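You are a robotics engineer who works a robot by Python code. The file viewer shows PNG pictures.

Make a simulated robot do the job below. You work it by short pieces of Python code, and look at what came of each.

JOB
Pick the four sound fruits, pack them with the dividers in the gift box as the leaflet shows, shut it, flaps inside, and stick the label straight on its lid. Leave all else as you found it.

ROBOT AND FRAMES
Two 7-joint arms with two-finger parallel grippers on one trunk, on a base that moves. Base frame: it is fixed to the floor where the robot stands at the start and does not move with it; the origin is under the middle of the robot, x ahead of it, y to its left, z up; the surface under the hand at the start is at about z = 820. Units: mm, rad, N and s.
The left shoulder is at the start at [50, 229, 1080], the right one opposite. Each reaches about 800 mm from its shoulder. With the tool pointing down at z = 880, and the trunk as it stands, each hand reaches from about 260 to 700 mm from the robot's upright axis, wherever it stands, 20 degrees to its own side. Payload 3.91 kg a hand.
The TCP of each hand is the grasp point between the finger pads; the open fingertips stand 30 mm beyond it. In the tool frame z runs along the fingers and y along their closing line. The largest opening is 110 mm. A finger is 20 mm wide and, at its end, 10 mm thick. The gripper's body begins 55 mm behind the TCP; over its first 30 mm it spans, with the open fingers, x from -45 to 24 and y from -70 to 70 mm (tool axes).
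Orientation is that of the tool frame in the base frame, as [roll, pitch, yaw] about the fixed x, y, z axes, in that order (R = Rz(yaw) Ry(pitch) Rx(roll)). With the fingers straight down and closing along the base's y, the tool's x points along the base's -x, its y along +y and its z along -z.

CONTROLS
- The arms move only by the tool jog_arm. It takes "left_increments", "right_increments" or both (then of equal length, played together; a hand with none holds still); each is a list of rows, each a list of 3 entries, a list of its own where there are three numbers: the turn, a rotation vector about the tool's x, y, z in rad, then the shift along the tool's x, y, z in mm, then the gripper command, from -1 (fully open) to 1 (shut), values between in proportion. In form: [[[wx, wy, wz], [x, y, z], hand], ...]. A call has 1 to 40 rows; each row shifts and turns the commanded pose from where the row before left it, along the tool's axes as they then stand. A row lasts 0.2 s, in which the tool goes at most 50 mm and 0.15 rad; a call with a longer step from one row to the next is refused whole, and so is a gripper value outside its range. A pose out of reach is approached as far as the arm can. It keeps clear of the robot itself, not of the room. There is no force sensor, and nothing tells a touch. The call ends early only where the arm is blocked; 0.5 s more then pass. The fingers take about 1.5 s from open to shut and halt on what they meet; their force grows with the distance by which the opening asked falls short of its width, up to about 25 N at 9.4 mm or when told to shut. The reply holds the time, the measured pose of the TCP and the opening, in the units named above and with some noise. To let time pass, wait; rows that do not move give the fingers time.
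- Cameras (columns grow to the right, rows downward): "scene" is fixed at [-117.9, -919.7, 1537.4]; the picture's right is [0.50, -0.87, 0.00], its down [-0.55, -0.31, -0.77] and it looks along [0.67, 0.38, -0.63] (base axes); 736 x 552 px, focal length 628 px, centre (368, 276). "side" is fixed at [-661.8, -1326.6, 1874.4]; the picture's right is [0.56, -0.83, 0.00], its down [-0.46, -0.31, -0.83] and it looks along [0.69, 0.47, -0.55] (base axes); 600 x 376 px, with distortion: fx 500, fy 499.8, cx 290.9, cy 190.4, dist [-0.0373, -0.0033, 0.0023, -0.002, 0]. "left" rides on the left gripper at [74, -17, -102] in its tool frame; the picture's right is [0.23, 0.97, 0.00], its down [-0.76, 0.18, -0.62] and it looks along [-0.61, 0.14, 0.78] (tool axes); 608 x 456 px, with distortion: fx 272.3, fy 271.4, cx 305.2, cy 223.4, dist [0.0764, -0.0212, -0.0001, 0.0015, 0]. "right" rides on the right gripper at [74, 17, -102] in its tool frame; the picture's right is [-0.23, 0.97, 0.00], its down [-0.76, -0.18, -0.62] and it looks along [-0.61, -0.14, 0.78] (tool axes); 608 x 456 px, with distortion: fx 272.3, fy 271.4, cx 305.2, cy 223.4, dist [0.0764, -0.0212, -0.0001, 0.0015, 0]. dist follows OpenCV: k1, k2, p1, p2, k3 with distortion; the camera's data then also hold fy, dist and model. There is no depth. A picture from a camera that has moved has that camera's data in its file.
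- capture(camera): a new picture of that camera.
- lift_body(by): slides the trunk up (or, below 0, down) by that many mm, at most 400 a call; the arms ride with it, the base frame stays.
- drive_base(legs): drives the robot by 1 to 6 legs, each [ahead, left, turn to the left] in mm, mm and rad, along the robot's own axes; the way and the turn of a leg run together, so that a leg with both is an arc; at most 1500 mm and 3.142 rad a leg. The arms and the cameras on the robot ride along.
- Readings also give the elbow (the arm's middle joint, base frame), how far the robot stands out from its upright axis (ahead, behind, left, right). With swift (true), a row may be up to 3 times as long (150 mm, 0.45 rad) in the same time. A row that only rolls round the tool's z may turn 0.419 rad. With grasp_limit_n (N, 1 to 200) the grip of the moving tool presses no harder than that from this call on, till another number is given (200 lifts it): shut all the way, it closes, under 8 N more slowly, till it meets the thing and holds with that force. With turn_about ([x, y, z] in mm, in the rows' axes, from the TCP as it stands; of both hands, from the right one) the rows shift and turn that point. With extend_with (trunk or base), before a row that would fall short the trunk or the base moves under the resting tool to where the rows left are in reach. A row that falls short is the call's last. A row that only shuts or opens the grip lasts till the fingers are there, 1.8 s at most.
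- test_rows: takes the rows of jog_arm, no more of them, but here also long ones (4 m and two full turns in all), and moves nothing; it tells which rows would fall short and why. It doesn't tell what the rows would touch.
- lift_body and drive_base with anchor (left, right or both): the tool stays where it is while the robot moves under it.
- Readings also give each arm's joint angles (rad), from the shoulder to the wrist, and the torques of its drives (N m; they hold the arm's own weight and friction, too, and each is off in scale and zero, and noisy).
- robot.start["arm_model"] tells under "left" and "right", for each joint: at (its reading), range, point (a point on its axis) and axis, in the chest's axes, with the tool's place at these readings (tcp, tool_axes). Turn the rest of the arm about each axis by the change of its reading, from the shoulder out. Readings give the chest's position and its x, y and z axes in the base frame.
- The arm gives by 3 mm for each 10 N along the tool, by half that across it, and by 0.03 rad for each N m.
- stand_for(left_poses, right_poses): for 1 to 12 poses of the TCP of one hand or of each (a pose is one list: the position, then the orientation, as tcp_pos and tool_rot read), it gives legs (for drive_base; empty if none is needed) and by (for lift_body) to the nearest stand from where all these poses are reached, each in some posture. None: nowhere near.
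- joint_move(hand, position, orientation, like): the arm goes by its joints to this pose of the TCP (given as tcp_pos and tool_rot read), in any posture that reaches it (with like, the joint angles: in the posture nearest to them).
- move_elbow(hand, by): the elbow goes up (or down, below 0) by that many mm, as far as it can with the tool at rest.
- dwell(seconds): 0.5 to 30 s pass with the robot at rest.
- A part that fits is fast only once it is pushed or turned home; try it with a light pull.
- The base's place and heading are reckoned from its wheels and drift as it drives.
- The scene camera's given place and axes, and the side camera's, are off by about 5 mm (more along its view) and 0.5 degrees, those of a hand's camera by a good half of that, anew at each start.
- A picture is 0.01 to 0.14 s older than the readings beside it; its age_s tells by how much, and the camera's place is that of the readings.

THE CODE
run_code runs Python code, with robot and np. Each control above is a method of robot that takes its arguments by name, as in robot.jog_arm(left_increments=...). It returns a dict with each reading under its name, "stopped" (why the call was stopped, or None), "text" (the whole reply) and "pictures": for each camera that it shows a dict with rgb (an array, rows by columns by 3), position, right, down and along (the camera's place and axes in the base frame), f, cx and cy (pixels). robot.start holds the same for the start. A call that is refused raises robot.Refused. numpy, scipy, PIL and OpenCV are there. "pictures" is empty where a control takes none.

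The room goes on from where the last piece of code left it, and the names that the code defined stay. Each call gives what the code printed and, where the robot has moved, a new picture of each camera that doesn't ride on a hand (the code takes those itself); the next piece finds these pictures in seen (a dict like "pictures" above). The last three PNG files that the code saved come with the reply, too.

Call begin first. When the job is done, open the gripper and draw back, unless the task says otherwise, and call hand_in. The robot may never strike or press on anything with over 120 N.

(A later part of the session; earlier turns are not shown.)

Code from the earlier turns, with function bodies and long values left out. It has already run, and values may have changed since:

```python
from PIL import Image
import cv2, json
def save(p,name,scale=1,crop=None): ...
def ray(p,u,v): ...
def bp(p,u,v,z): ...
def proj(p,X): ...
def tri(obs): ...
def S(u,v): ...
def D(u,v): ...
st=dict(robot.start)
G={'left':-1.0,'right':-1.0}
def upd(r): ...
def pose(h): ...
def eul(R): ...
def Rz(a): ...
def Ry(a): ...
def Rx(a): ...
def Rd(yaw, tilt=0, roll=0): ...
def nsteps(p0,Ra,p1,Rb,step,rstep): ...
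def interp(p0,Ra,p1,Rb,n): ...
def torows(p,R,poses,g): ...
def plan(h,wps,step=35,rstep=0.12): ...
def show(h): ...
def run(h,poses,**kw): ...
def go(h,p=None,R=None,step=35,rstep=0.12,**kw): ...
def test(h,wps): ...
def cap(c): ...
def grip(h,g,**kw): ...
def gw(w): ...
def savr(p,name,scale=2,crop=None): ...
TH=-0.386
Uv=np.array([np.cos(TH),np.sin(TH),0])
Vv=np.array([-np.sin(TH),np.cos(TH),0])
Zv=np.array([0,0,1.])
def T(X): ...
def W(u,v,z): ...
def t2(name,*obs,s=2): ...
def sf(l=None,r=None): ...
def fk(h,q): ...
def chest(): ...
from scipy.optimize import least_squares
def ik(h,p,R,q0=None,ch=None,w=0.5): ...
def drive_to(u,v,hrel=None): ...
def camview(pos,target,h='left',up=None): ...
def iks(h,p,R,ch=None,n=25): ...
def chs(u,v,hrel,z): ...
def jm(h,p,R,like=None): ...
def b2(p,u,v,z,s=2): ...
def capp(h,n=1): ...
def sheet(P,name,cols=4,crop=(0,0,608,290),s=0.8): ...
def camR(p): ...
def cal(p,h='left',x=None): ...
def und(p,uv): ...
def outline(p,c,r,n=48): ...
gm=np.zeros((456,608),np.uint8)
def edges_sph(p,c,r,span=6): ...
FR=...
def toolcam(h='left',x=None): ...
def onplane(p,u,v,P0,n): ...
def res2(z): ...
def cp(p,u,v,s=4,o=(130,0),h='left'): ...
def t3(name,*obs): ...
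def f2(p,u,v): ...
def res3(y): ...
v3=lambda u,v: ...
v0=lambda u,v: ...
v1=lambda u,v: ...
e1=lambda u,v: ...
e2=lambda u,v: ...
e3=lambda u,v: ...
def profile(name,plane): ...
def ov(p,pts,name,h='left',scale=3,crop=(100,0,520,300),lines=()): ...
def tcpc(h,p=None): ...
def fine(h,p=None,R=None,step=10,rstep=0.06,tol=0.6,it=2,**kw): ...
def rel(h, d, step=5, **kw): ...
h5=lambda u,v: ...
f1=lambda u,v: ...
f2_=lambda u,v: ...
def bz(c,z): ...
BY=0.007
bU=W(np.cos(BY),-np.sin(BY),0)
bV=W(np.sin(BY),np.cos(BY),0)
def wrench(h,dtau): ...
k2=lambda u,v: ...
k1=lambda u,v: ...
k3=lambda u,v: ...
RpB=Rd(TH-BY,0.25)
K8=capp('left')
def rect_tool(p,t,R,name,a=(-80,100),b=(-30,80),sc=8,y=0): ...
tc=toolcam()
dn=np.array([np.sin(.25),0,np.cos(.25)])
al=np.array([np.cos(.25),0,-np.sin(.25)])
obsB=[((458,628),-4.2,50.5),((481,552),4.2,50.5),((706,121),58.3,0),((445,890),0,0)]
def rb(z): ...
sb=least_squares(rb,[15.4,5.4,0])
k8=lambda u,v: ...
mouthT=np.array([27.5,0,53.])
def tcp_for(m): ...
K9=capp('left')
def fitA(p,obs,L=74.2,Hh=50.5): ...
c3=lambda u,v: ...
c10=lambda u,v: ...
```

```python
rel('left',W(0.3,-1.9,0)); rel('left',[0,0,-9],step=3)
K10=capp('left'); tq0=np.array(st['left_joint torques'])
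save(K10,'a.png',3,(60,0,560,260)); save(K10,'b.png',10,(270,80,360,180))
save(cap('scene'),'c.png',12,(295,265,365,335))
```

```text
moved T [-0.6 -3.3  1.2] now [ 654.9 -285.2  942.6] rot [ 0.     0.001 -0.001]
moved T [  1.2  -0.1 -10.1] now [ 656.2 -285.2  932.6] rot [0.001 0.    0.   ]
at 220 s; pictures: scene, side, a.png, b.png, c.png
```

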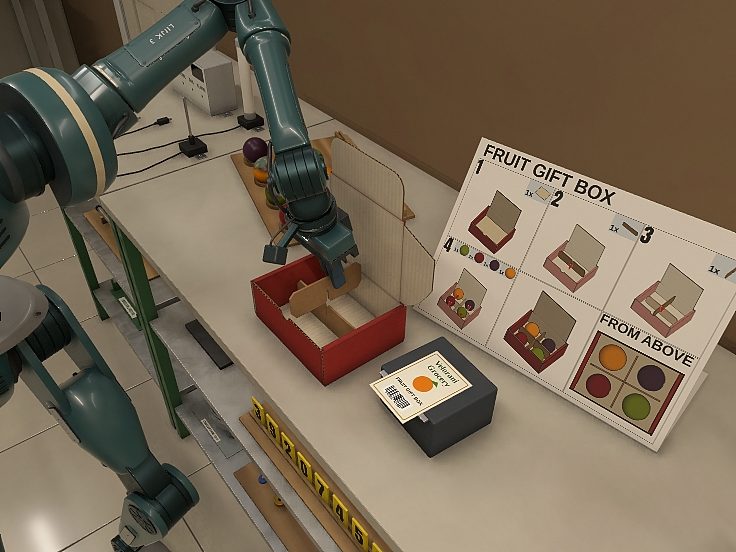

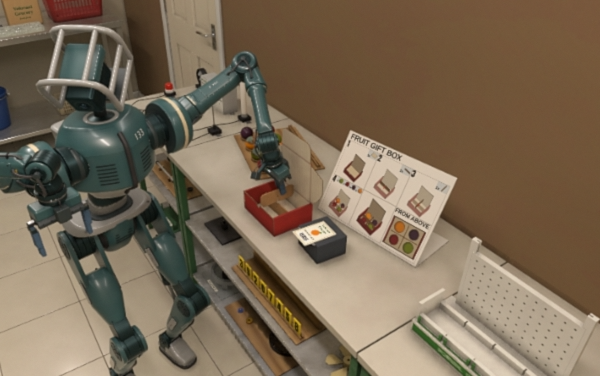

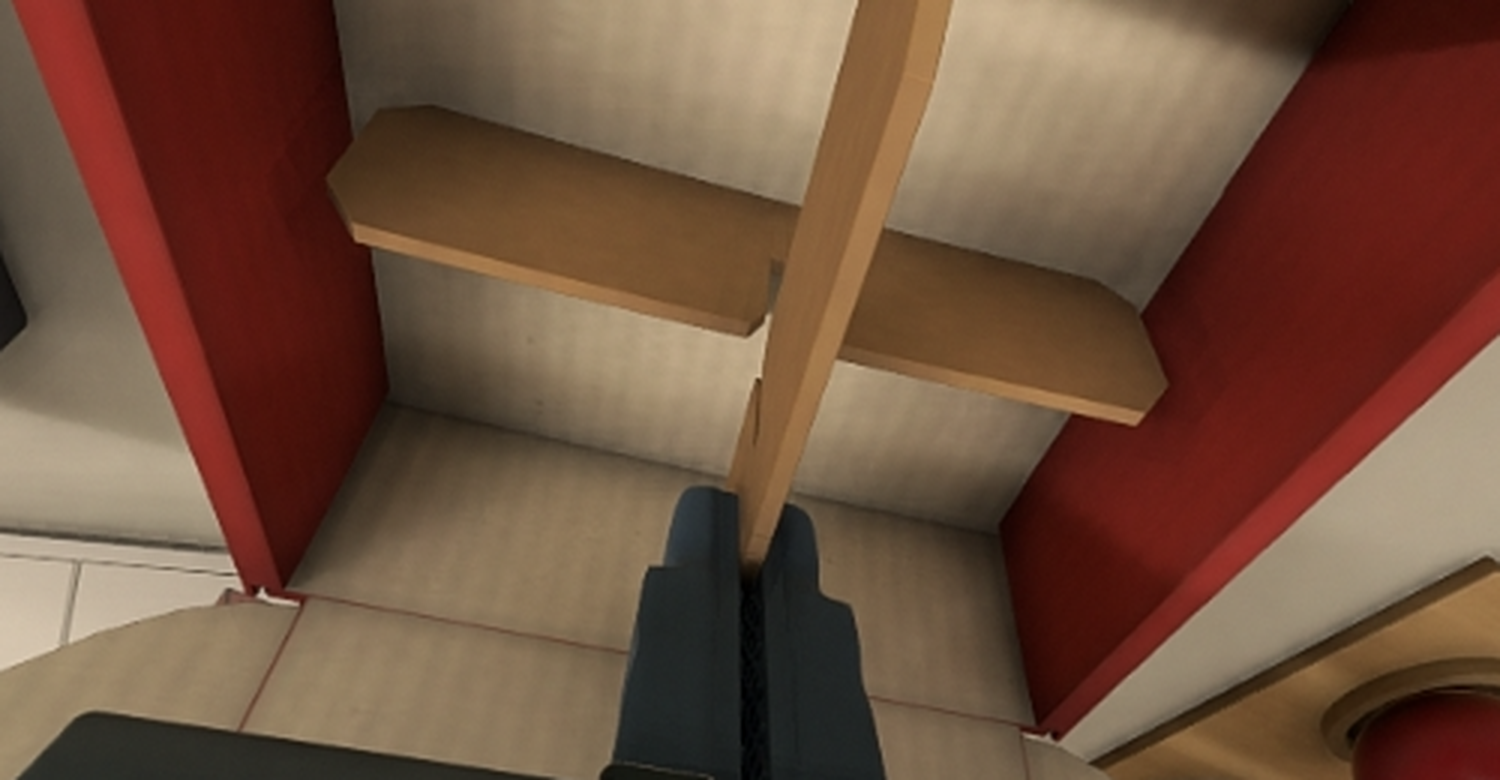

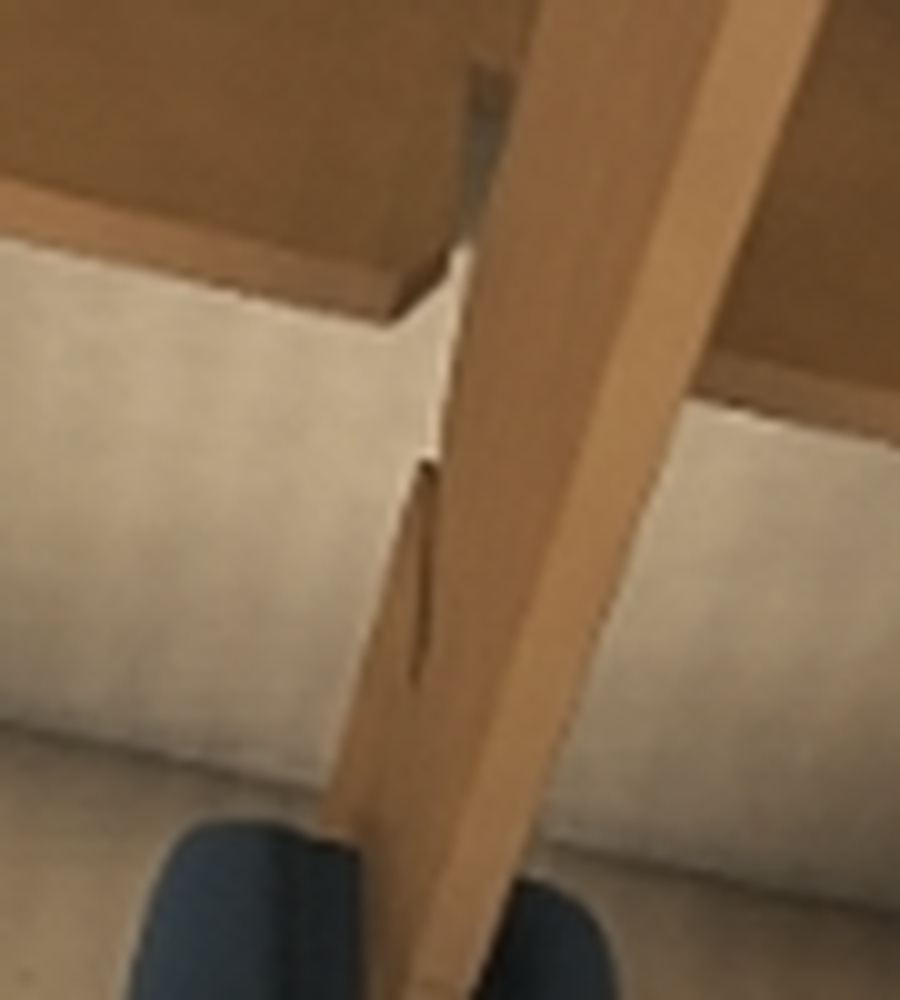

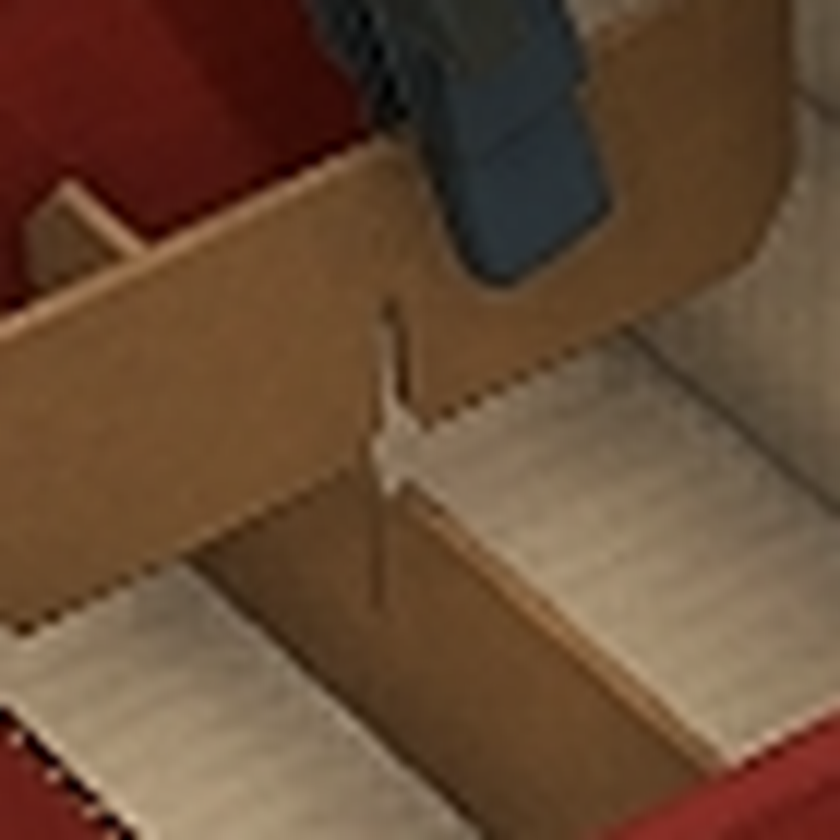

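```python
zA=fitA(K10,[(c3(353,224),-74.2,0,-1.5),(c3(353,240),-74.2,0,1.5),(c3(1143,411),74.2,0,-1.5),(c3(1137,426),74.2,0,1.5),(c3(431,104),-74.2,50.5,-1.5),(c3(1093,278),74.2,50.5,-1.5),(c10(393,274),-4.2,0,-1.5),(c10(387,326),-4.2,0,1.5)])
S_=[]
for d in (3,3,3,4):
    rel('left',[0,0,-d],step=2); S_.append(capp('left')); f=wrench('left',np.array(st['left_joint torques'])-tq0); print('F',f)
    if abs(f[2])>4: break
sheet(S_,'a.png',4,(270,60,360,180),5)
save(cap('scene'),'c.png',8,(275,255,385,355))
```

```text
A slot T [ 642.652 -284.754  871.306   -0.002] [-0.9 -0.3  0.1  0.3  0.1  0.1 -1.1 -0.6 -0.1 -0.   0.2 -0.3  1.2  0.5
  0.6  0.3]
mouth T [ 642.8 -285.2  874.5] offset to go [-0.148  0.446 -3.194] tool yaw 0.007578155122098841
moved T [-1.6  1.9 -1.4] now [ 654.6 -283.4  931.2] rot [-0.001  0.001  0.001]
F [0.1 0.4 0.5]
moved T [ 0.5 -0.7 -4.1] now [ 654.8 -284.   927.2] rot [-0.    -0.001  0.001]
F [0.4 0.1 0.5]
moved T [-0.4 -0.  -4. ] now [ 654.4 -283.9  923.2] rot [-0.    -0.    -0.002]
F [0.1 0.1 0.2]
moved T [-0.5  0.  -3.4] now [ 653.8 -283.9  919.8] rot [ 0.002 -0.001  0.001]
F [ 0.4 -0.6 -0.4]
at 225 s; pictures: scene, side, a.png, c.png
```

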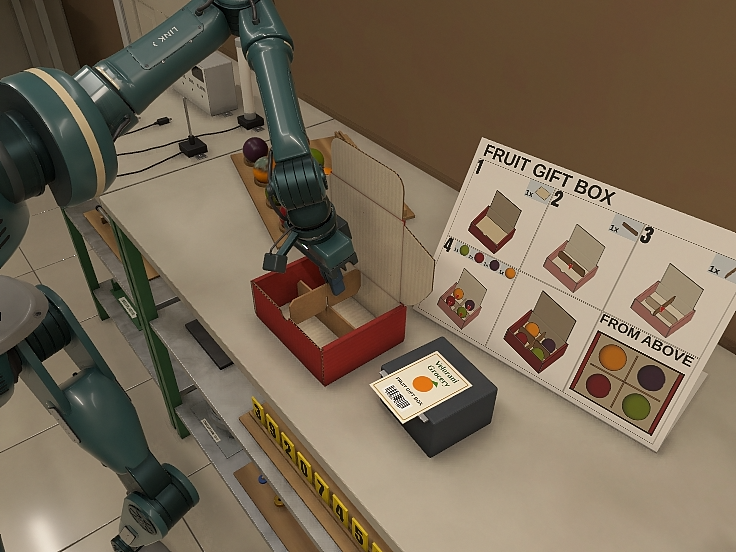

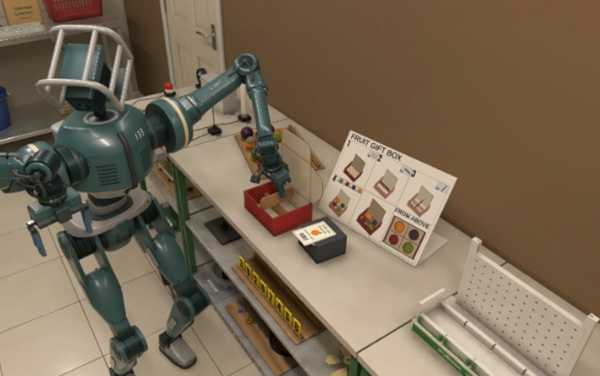

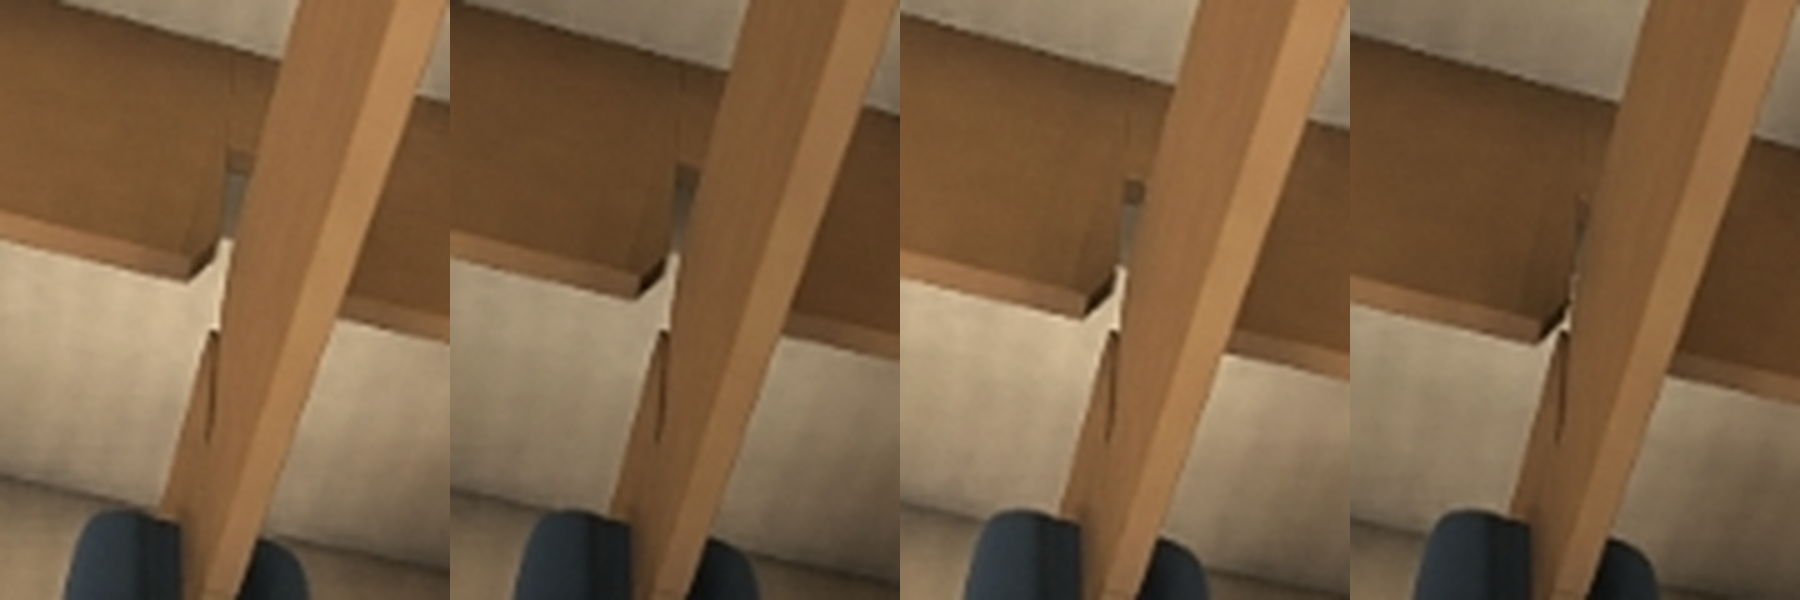

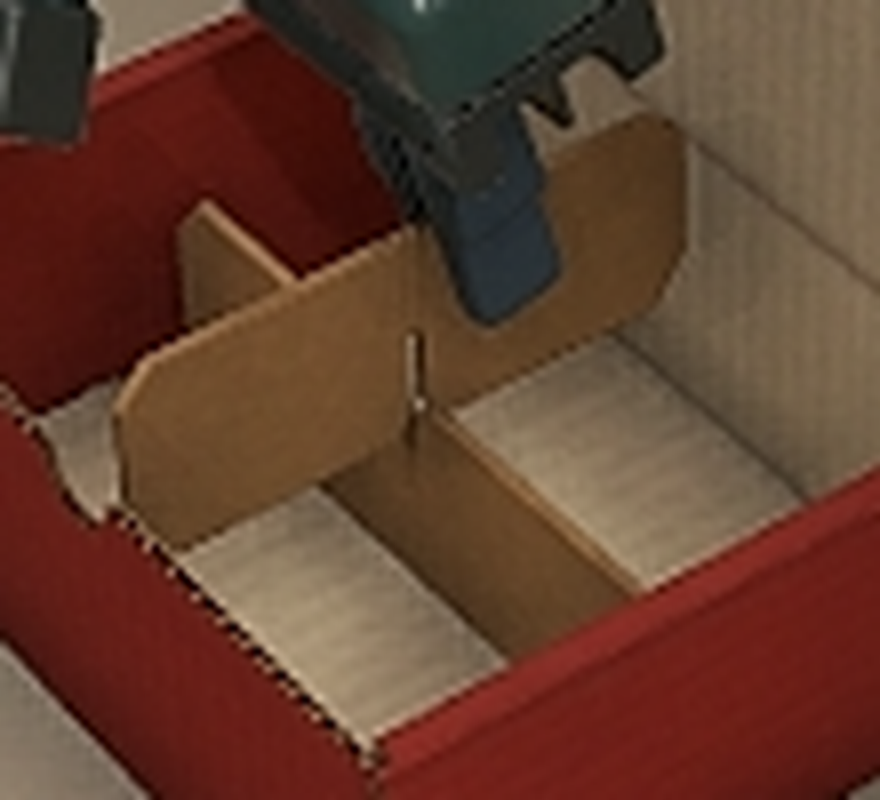

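```python
S_=[]
for d in (5,5,5,5,5,5,4,3,2,1.5,1.5,1,1,1):
    p1,_=rel('left',[0,0,-d],step=2.5); S_.append(capp('left')); f=wrench('left',np.array(st['left_joint torques'])-tq0); print('F',f)
    if abs(f[2])>4: break
sheet(S_[-4:],'a.png',4,(260,60,370,230),4)
save(cap('scene'),'c.png',8,(275,255,385,355))
```

```text
moved T [-0.4 -1.  -4.3] now [ 653.4 -284.8  915.5] rot [-0.002  0.001  0.001]
F [0.5 0.  0.2]
moved T [ 0.9  1.1 -5.6] now [ 654.3 -283.7  910.2] rot [ 0.003 -0.002 -0.001]
F [ 0.9 -0.6 -0.1]
moved T [-0.7 -0.8 -3.8] now [ 653.5 -284.6  906.3] rot [-0.003  0.002  0.002]
F [0.6 0.  0.4]
moved T [ 0.8  0.7 -7.6] now [ 654.2 -283.9  898.9] rot [-0.001 -0.001 -0.001]
F [0.8 0.  0.6]
moved T [ 0.5 -0.8 -4. ] now [ 654.6 -284.5  894.9] rot [ 0.    -0.001  0.   ]
F [ 1.1 -0.4 -0.3]
moved T [ 0.7  0.7 -6.4] now [ 655.2 -283.8  888.5] rot [ 0.002 -0.001 -0.001]
F [ 1.3 -0.6 -0. ]
moved T [-0.9 -0.9 -1.5] now [ 654.4 -284.6  886.9] rot [0.001 0.002 0.   ]
F [ 1.  -0.5 -0. ]
moved T [-1.1 -0.2 -5. ] now [ 653.1 -284.6  882.1] rot [-0.    -0.004  0.001]
F [ 1.1 -0.7 -0.2]
moved T [ 1.7  0.5 -0.1] now [ 654.8 -284.1  881.9] rot [-0.002  0.003 -0.001]
F [ 1.2 -0.2  0.3]
moved T [-0.3 -0.8 -0.6] now [ 654.6 -284.9  881.2] rot [-0.001  0.001  0.002]
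F [ 2.1 -0.2  2.6]
moved T [ 0.9  0.2 -1.5] now [ 655.5 -284.8  879.6] rot [-0.001  0.008 -0.002]
F [ 2.3 -0.2  4.8]
at 239 s; pictures: scene, side, a.png, c.png
```

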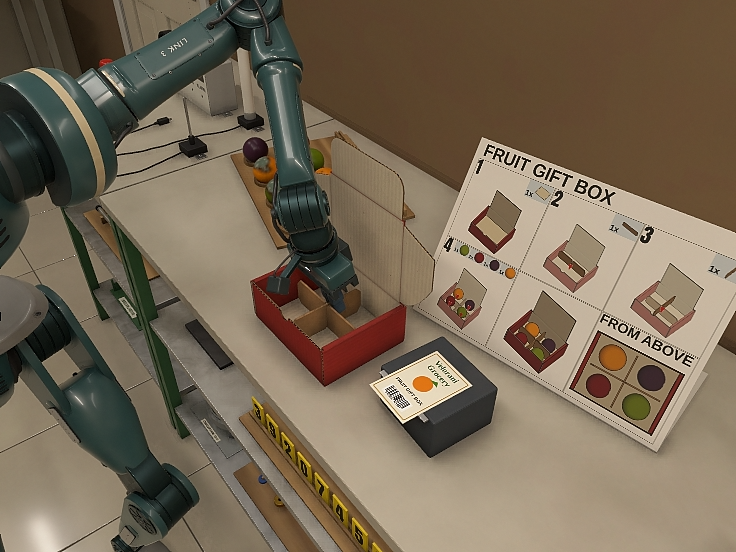

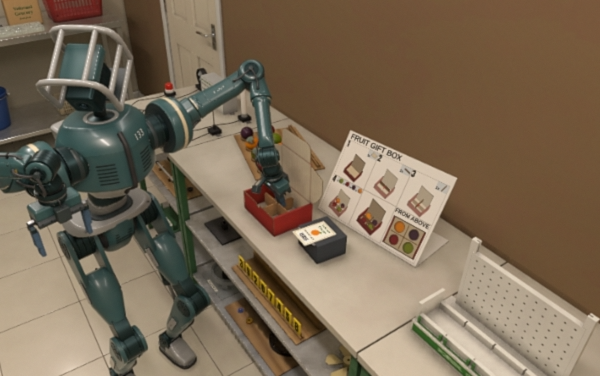

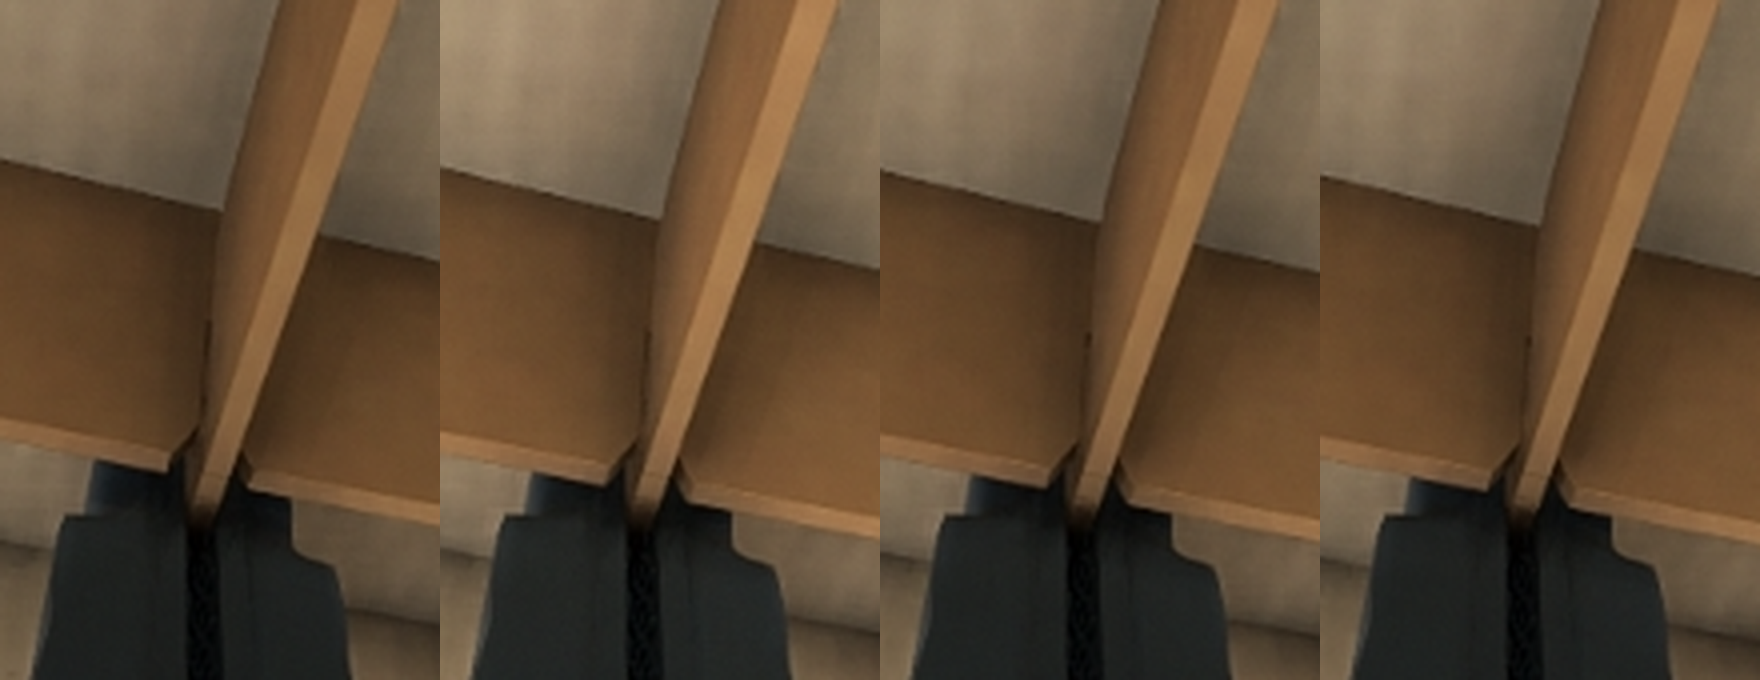

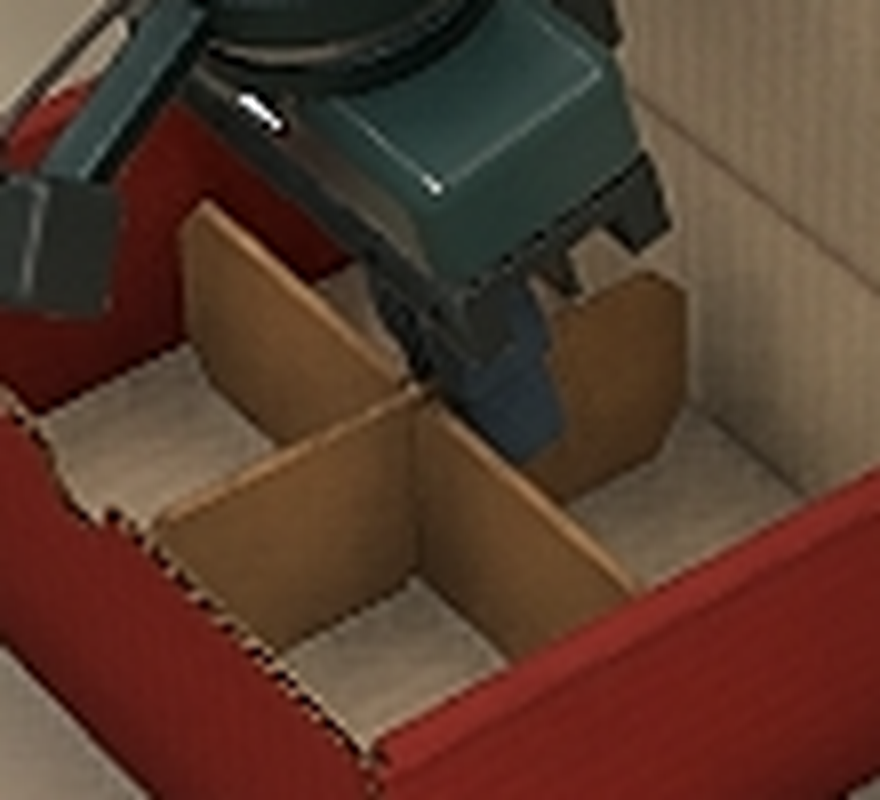

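```python
rel('left',[0,0,-1.5]); print(wrench('left',np.array(st['left_joint torques'])-tq0))
rel('left',[0,0,2])
grip('left',gw(20)); rel('left',[0,0,40],step=8)
go('left',W(610,-284,990),Rd(TH,0.15),step=20); K11=capp('left'); save(K11,'a.png',3,(80,0,540,290))
```

```text
moved T [-0.1  0.1  0. ] now [ 655.3 -284.7  879.6] rot [ 0.002  0.001 -0.   ]
[ 2.  -1.3  5.7]
moved T [ 0.1 -0.   0. ] now [ 655.4 -284.7  879.7] rot [-0.002  0.    -0.   ]
moved T [ 0.7  2.  38.9] now [ 654.4 -283.   918.4] rot [-0.001 -0.    -0.   ]
at 244 s; pictures: scene, side, a.png
```

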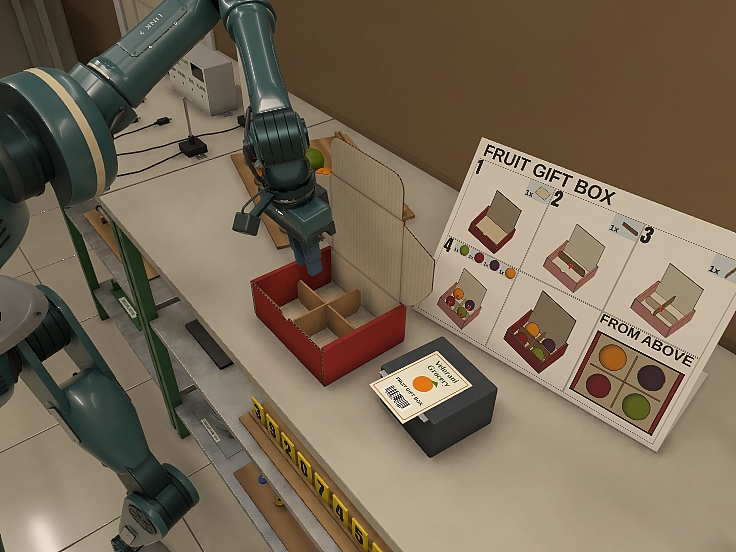

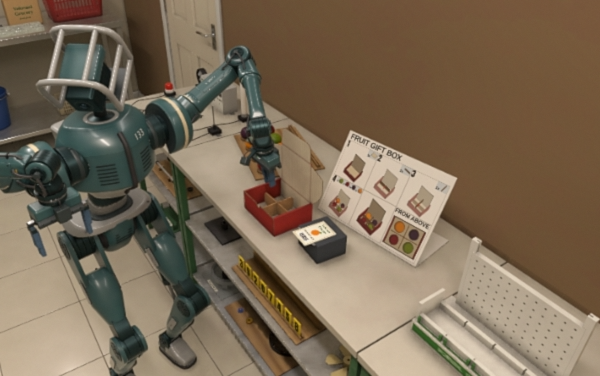

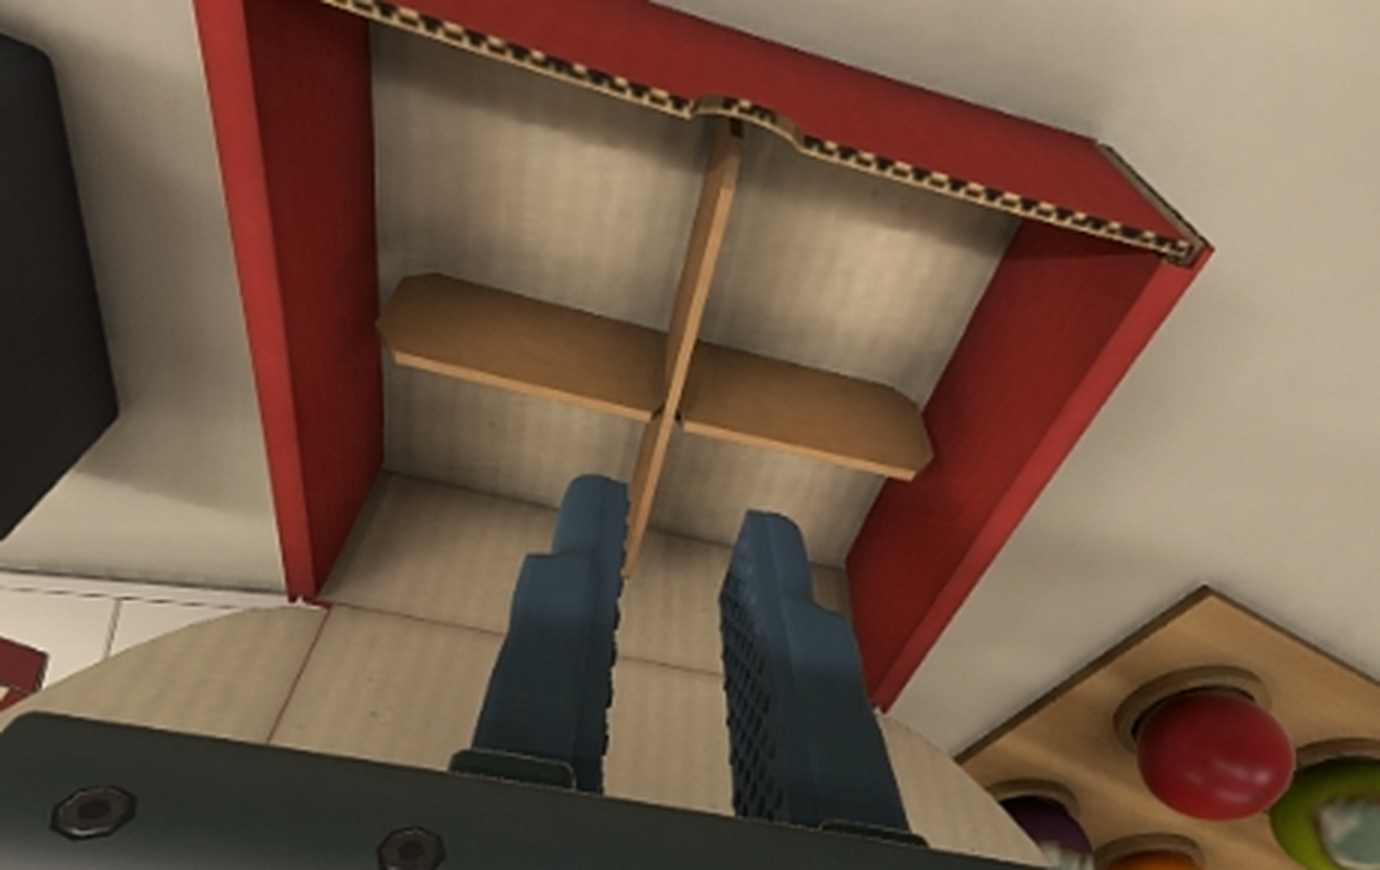

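```python
def gmask(w):
    m=np.zeros((456,608),np.uint8); tc=toolcam()
    for sgn in (-1,1):
        pts=[[x,sgn*(w/2+t),z] for x in(-11,11) for t in(-1,15) for z in(-55,31)]
        cv2.fillConvexPoly(m,cv2.convexHull(proj(tc,pts).astype(np.int32)),1)
    cv2.fillPoly(m,[np.array([[0,262],[55,218],[110,232],[515,295],[608,310],[608,456],[0,456]])],1); return m
def fitfruit(p,c,r,name=None):
    global gm
    gm=gmask(p['w']); q=cal(p); c=np.array(c,float); z0=c[2]
    for span in (9,6,3):
        e=edges_sph(q,c,r,span); d=und(q,e)@camR(q).T
        def f(x):
            a=x-q['position']; D=np.linalg.norm(a); return np.r_[(np.arccos(np.clip(d@a/D,-1,1))-np.arcsin(r/D))*272]
        s=least_squares(lambda y:f(np.r_[y,z0]),c[:2],loss='cauchy',f_scale=1.0); c=np.r_[s.x,z0]
    s2=least_squares(f,c,loss='cauchy',f_scale=1.0)
    print('fruit',T(c),len(e),round(float(np.median(abs(s.fun))),2),'free z',T(s2.x))
    if name:
        im=cv2.resize(p['rgb'][:300,100:520],None,fx=2,fy=2,interpolation=cv2.INTER_CUBIC)
        for u,v in outline(q,c,r): cv2.circle(im,(int((u-99.5)*2),int((v+.5)*2)),1,(0,255,255),-1)
        Image.fromarray(im).save(name)
    return c
ZF=19
def hover_fruit(n,yaw,tilt=0.25):
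    R=Rd(TH+yaw,tilt); c=FR[n][0]; p=c-ZF*R[:,2]
    print(test('left',[(p-75*R[:,2],R),(p,R)]))
    go('left',p-75*R[:,2],R,step=30); P=capp('left'); show('left')
    c=fitfruit(P,c,FR[n][1],'a.png'); return c,R
G['left']=gw(78)
run('left',plan('left',[(W(600,-270,1100),Rd(TH+0.2,0.05)),(W(660,-220,1185),Rd(TH+0.2,0.0)),(W(820,-30,1185),Rd(TH+0.2,0.1)),(W(860,110,1060),Rd(TH+0.2,0.25))])); show('left')
cF,RF=hover_fruit('green',0.2)
```

```text
left pos [ 837.4 -220.8 1059. ] z [ 0.242 -0.049 -0.969] y [ 0.188  0.982 -0.003] w 78.0 q [ 1.3   2.51 -1.29  1.65 -1.51  1.48 -2.41] chest 1140.5
every row is in reach
left pos [ 869.1 -207.6  946.6] z [ 0.241 -0.047 -0.969] y [ 0.183  0.983 -0.003] w 78.0 q [ 1.45  2.45 -1.62  1.56 -1.63  1.26 -2.46] chest 1137.8
fruit [905.2 138.2 854.2] 44 0.21 free z [905.  138.1 854.5]
at 250 s; pictures: scene, side, a.png
```

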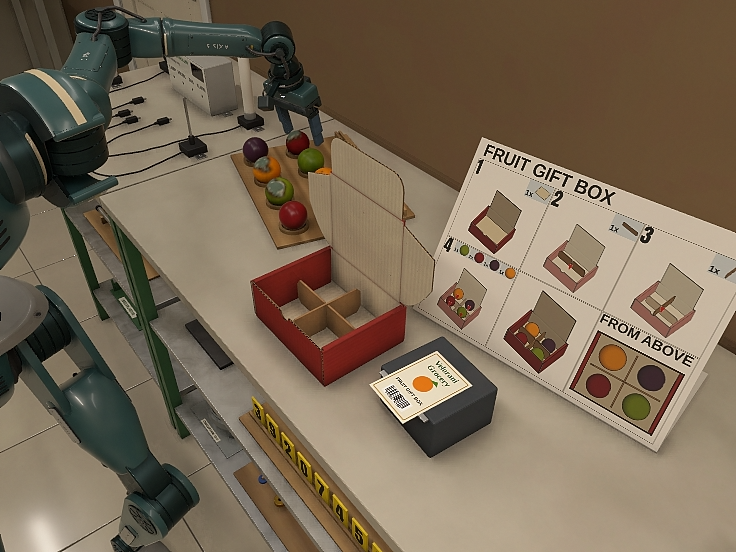

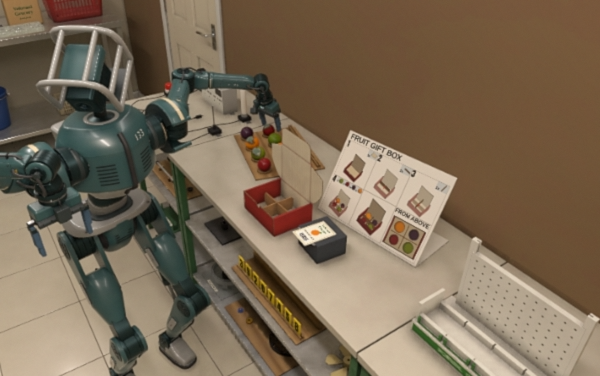

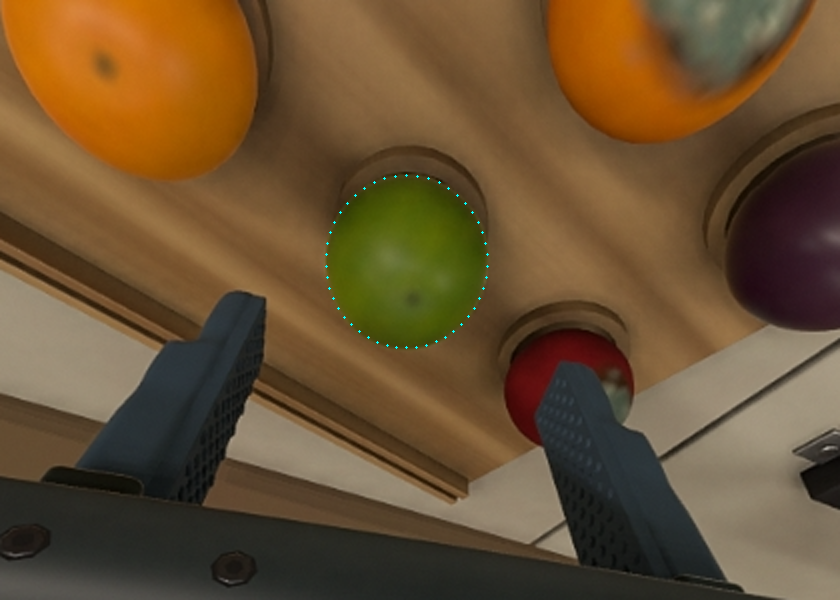

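```python
def pick(c,R):
    p=c-ZF*R[:,2]
    fine('left',p,R,step=15,it=1)
    grip('left',1.0,grasp_limit_n=9); P=capp('left'); print('width',st['left_grip_width'])
    t,Rt=tcpc('left',P); ct=Rt.T@(c-t); print('in tool',ct)
    rel('left',[0,0,30],step=8); rel('left',[0,0,60],step=20)
    P2=capp('left'); print('width',st['left_grip_width']); sheet([P,P2],'a.png',2,(150,40,460,300),2.5); return ct
ct=pick(cF,RF)
```

```text
fine err T [ 2.2 -2.2  0.7] [ 0.006 -0.002 -0.006] k 1
width 55.9
in tool [ 1.795  2.686 19.341]
moved T [-0.8  0.4 28.5] now [901.9 135.5 901.9] rot [ 0.002  0.001 -0.   ]
moved T [ 0.5  2.3 59.9] now [902.5 137.7 961.8] rot [-0.003 -0.    -0.   ]
width 55.9
at 258 s; pictures: scene, side, a.png
```

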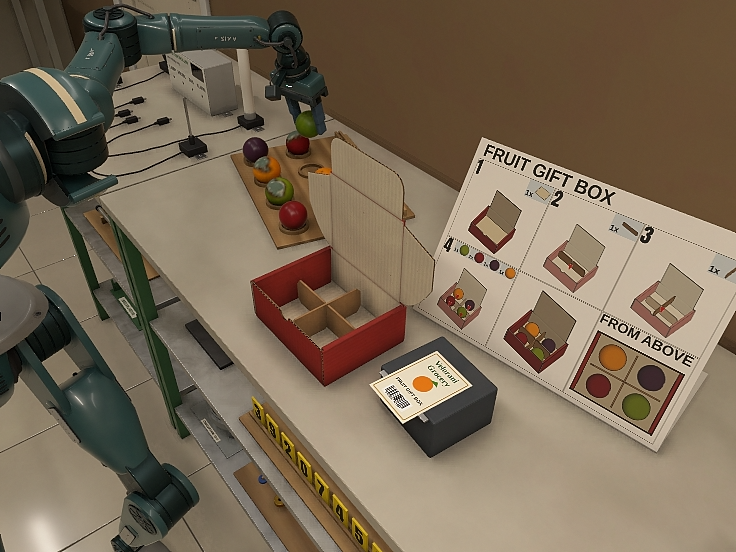

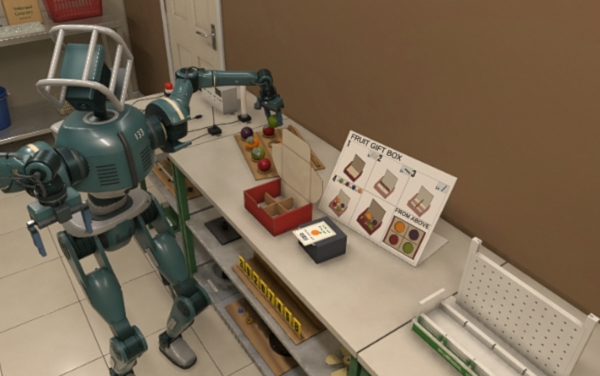

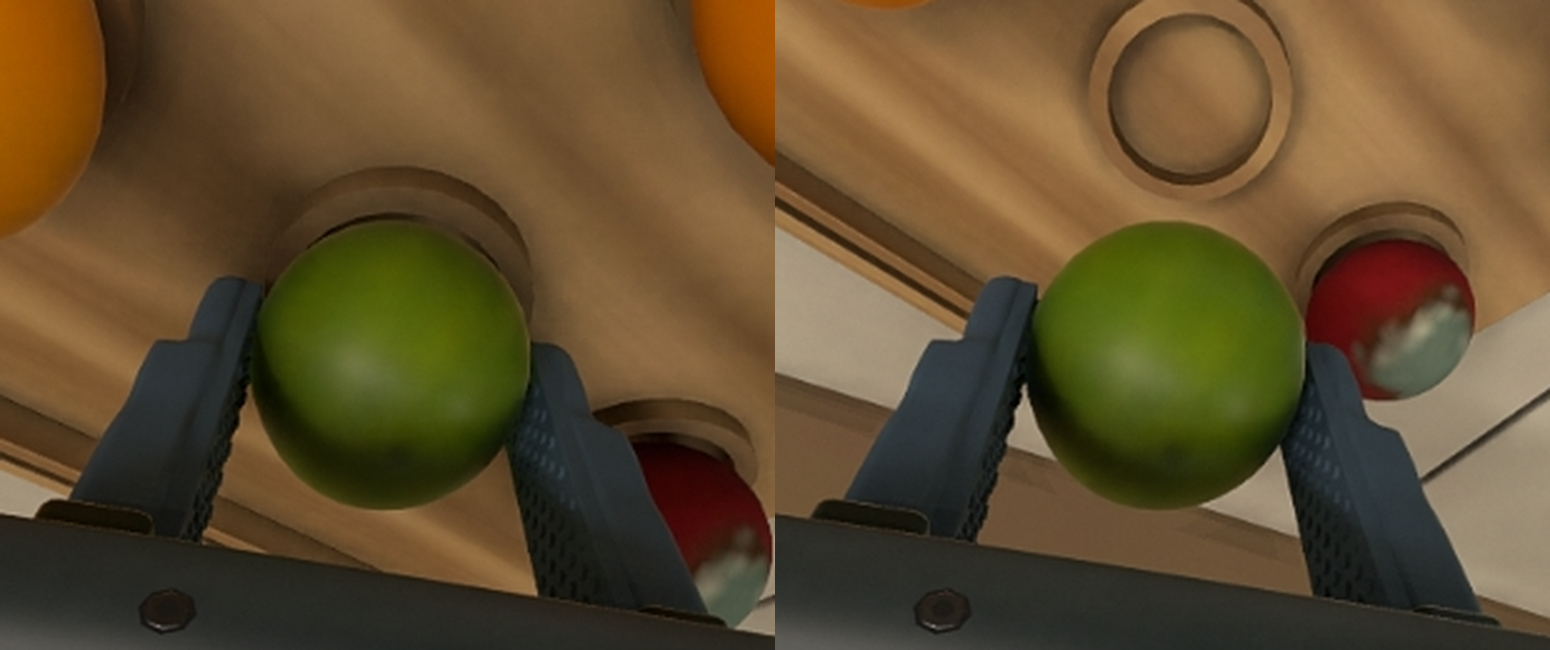

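```python
Rpl=Rd(TH-BY,0.25)
def boxlines(du=0,dv=0):
    c=lambda u,v,z: W(641.5+du,-284.3+dv,z)+u*bU+v*bV
    return [(c(-74,-90.5,896),c(74,-90.5,896)),(c(-74,90.5,896),c(74,90.5,896)),(c(-74,-90,896),c(-74,90,896)),(c(0.7,-74,871.5),c(0.7,74,871.5)),(c(-57,0,871.5),c(59,0,871.5))]
def carry(u,v,ct):
    tgt=W(u,v,0)-Rpl@[ct[0],0,ct[2]]
    run('left',plan('left',[(W(850,50,1120),Rd(TH+0.2,0.15)),(W(810,-50,1190),Rd(TH+0.2,0.05)),(W(630,-250,1190),Rd(TH+0.1,0.05)),(W(615,v,1080),Rd(TH,0.1)),(tgt+[0,0,980],Rpl)],step=30))
    fine('left',tgt+[0,0,925],Rpl,it=1); show('left')
    P=capp('left'); ov(P,[],'a.png',lines=boxlines(),crop=(40,0,570,300),scale=2.6); return tgt
tg=carry(609,-328.5,ct)
```

```text
off by [-5.  -0.7 -1.5] 0.01
fine err T [ 1.5 -1.5  0.2] [ 0.002  0.005 -0.004] k 1
left pos [ 439.2 -532.8  944.7] z [ 0.225 -0.097 -0.97 ] y [ 0.379  0.925 -0.004] w 55.9 q [-0.55  2.32  0.2   2.1  -1.44  1.01 -0.96] chest 1139.6
at 267 s; pictures: scene, side, a.png
```

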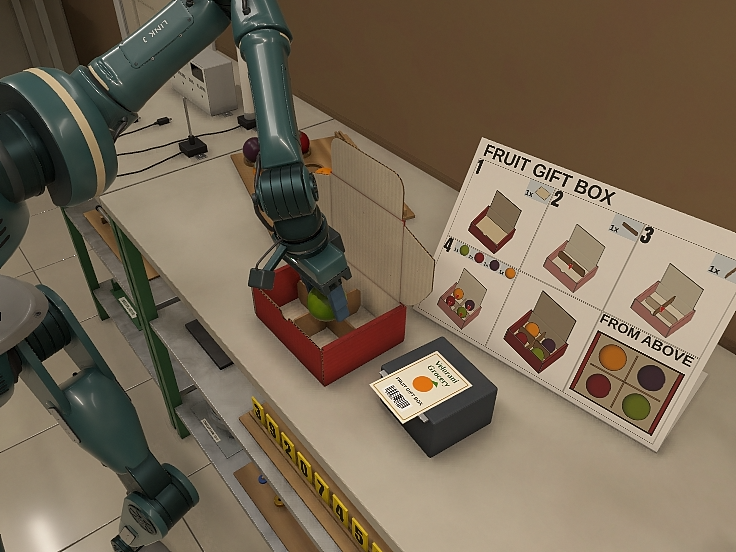

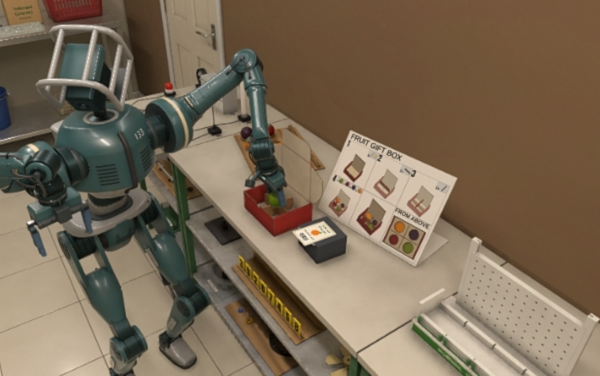

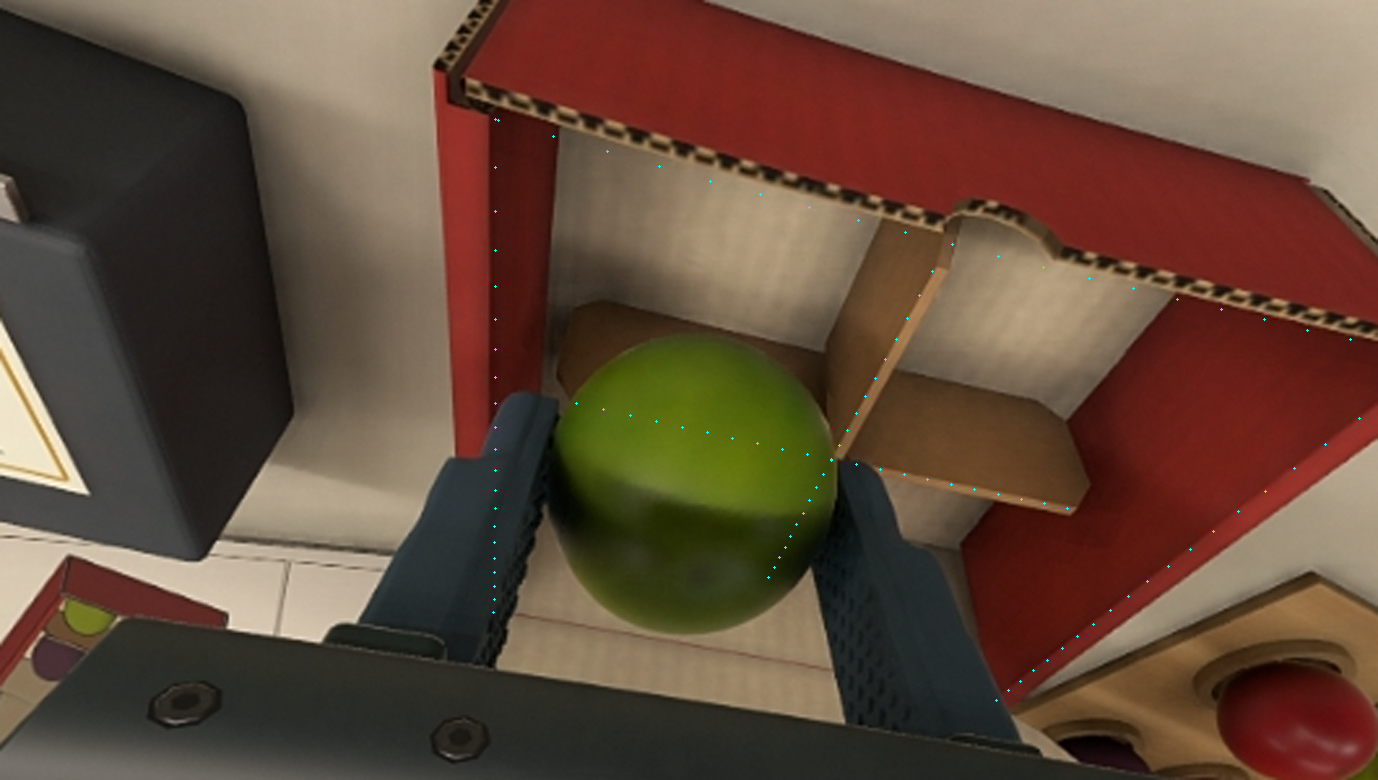

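```python
def place(tgt,r):
    t,_=tcpc('left'); d=tgt+[0,0,885]-t
    rel('left',d,step=8); tq=np.array(st['left_joint torques'])
    t,_=tcpc('left'); d=tgt+[0,0,821+r+6]-t; d[:2]*=0.6
    rel('left',d,step=6); print('F',wrench('left',np.array(st['left_joint torques'])-tq)); tq=np.array(st['left_joint torques'])
    for i in range(7):
        rel('left',[0,0,-1.7]); f=wrench('left',np.array(st['left_joint torques'])-tq); print('F',f)
        if f[2]>1.8: break
    P1=capp('left'); w=st['left_grip_width']
    grip('left',gw(w+6.5)); P2=capp('left'); print(st['left_grip_width'])
    rel('left',-45*Rpl[:,2]*[0.5,0.5,1],step=7); rel('left',-60*Rpl[:,2],step=20); P3=capp('left')
    sheet([P1,P2,P3],'a.png',2,(100,0,520,300),2)
place(tg,29)
```

```text
moved T [ -0.7   3.7 -40.8] now [ 606.7 -326.2  903.7] rot [ 0.    -0.001 -0.002]
moved T [ -1.4  -1.8 -28.2] now [ 605.3 -328.   875.6] rot [0.001 0.    0.   ]
F [ 0.9 -0.5 -1. ]
moved T [-0.2 -0.6  0.1] now [ 605.2 -328.6  875.7] rot [-0.003 -0.    -0.001]
F [-0.7  1.1  1.7]
moved T [ 0.9  1.2 -3. ] now [ 606.  -327.4  872.8] rot [ 0.001  0.001 -0.001]
F [-0.7  1.   1.4]
moved T [ 0.4 -1.5 -2. ] now [ 606.4 -329.   870.7] rot [-0.    -0.003  0.001]
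F [-1.  -0.9 -0.7]
moved T [-0.4 -0.4 -1.5] now [ 606.  -329.4  869.2] rot [-0.     0.002 -0.002]
F [-0.9  1.1  1.6]
moved T [ 0.9  0.4 -1. ] now [ 606.9 -329.   868.2] rot [ 0.001 -0.     0.002]
F [-0.7  1.3  1.9]
62.9
moved T [-6.5  0.3 40.9] now [ 599.7 -328.1  909.7] rot [0.001 0.001 0.   ]
moved T [-13.   -1.2  60.2] now [ 586.7 -329.4  969.9] rot [ 0.    -0.001  0.001]
at 278 s; pictures: scene, side, a.png
```

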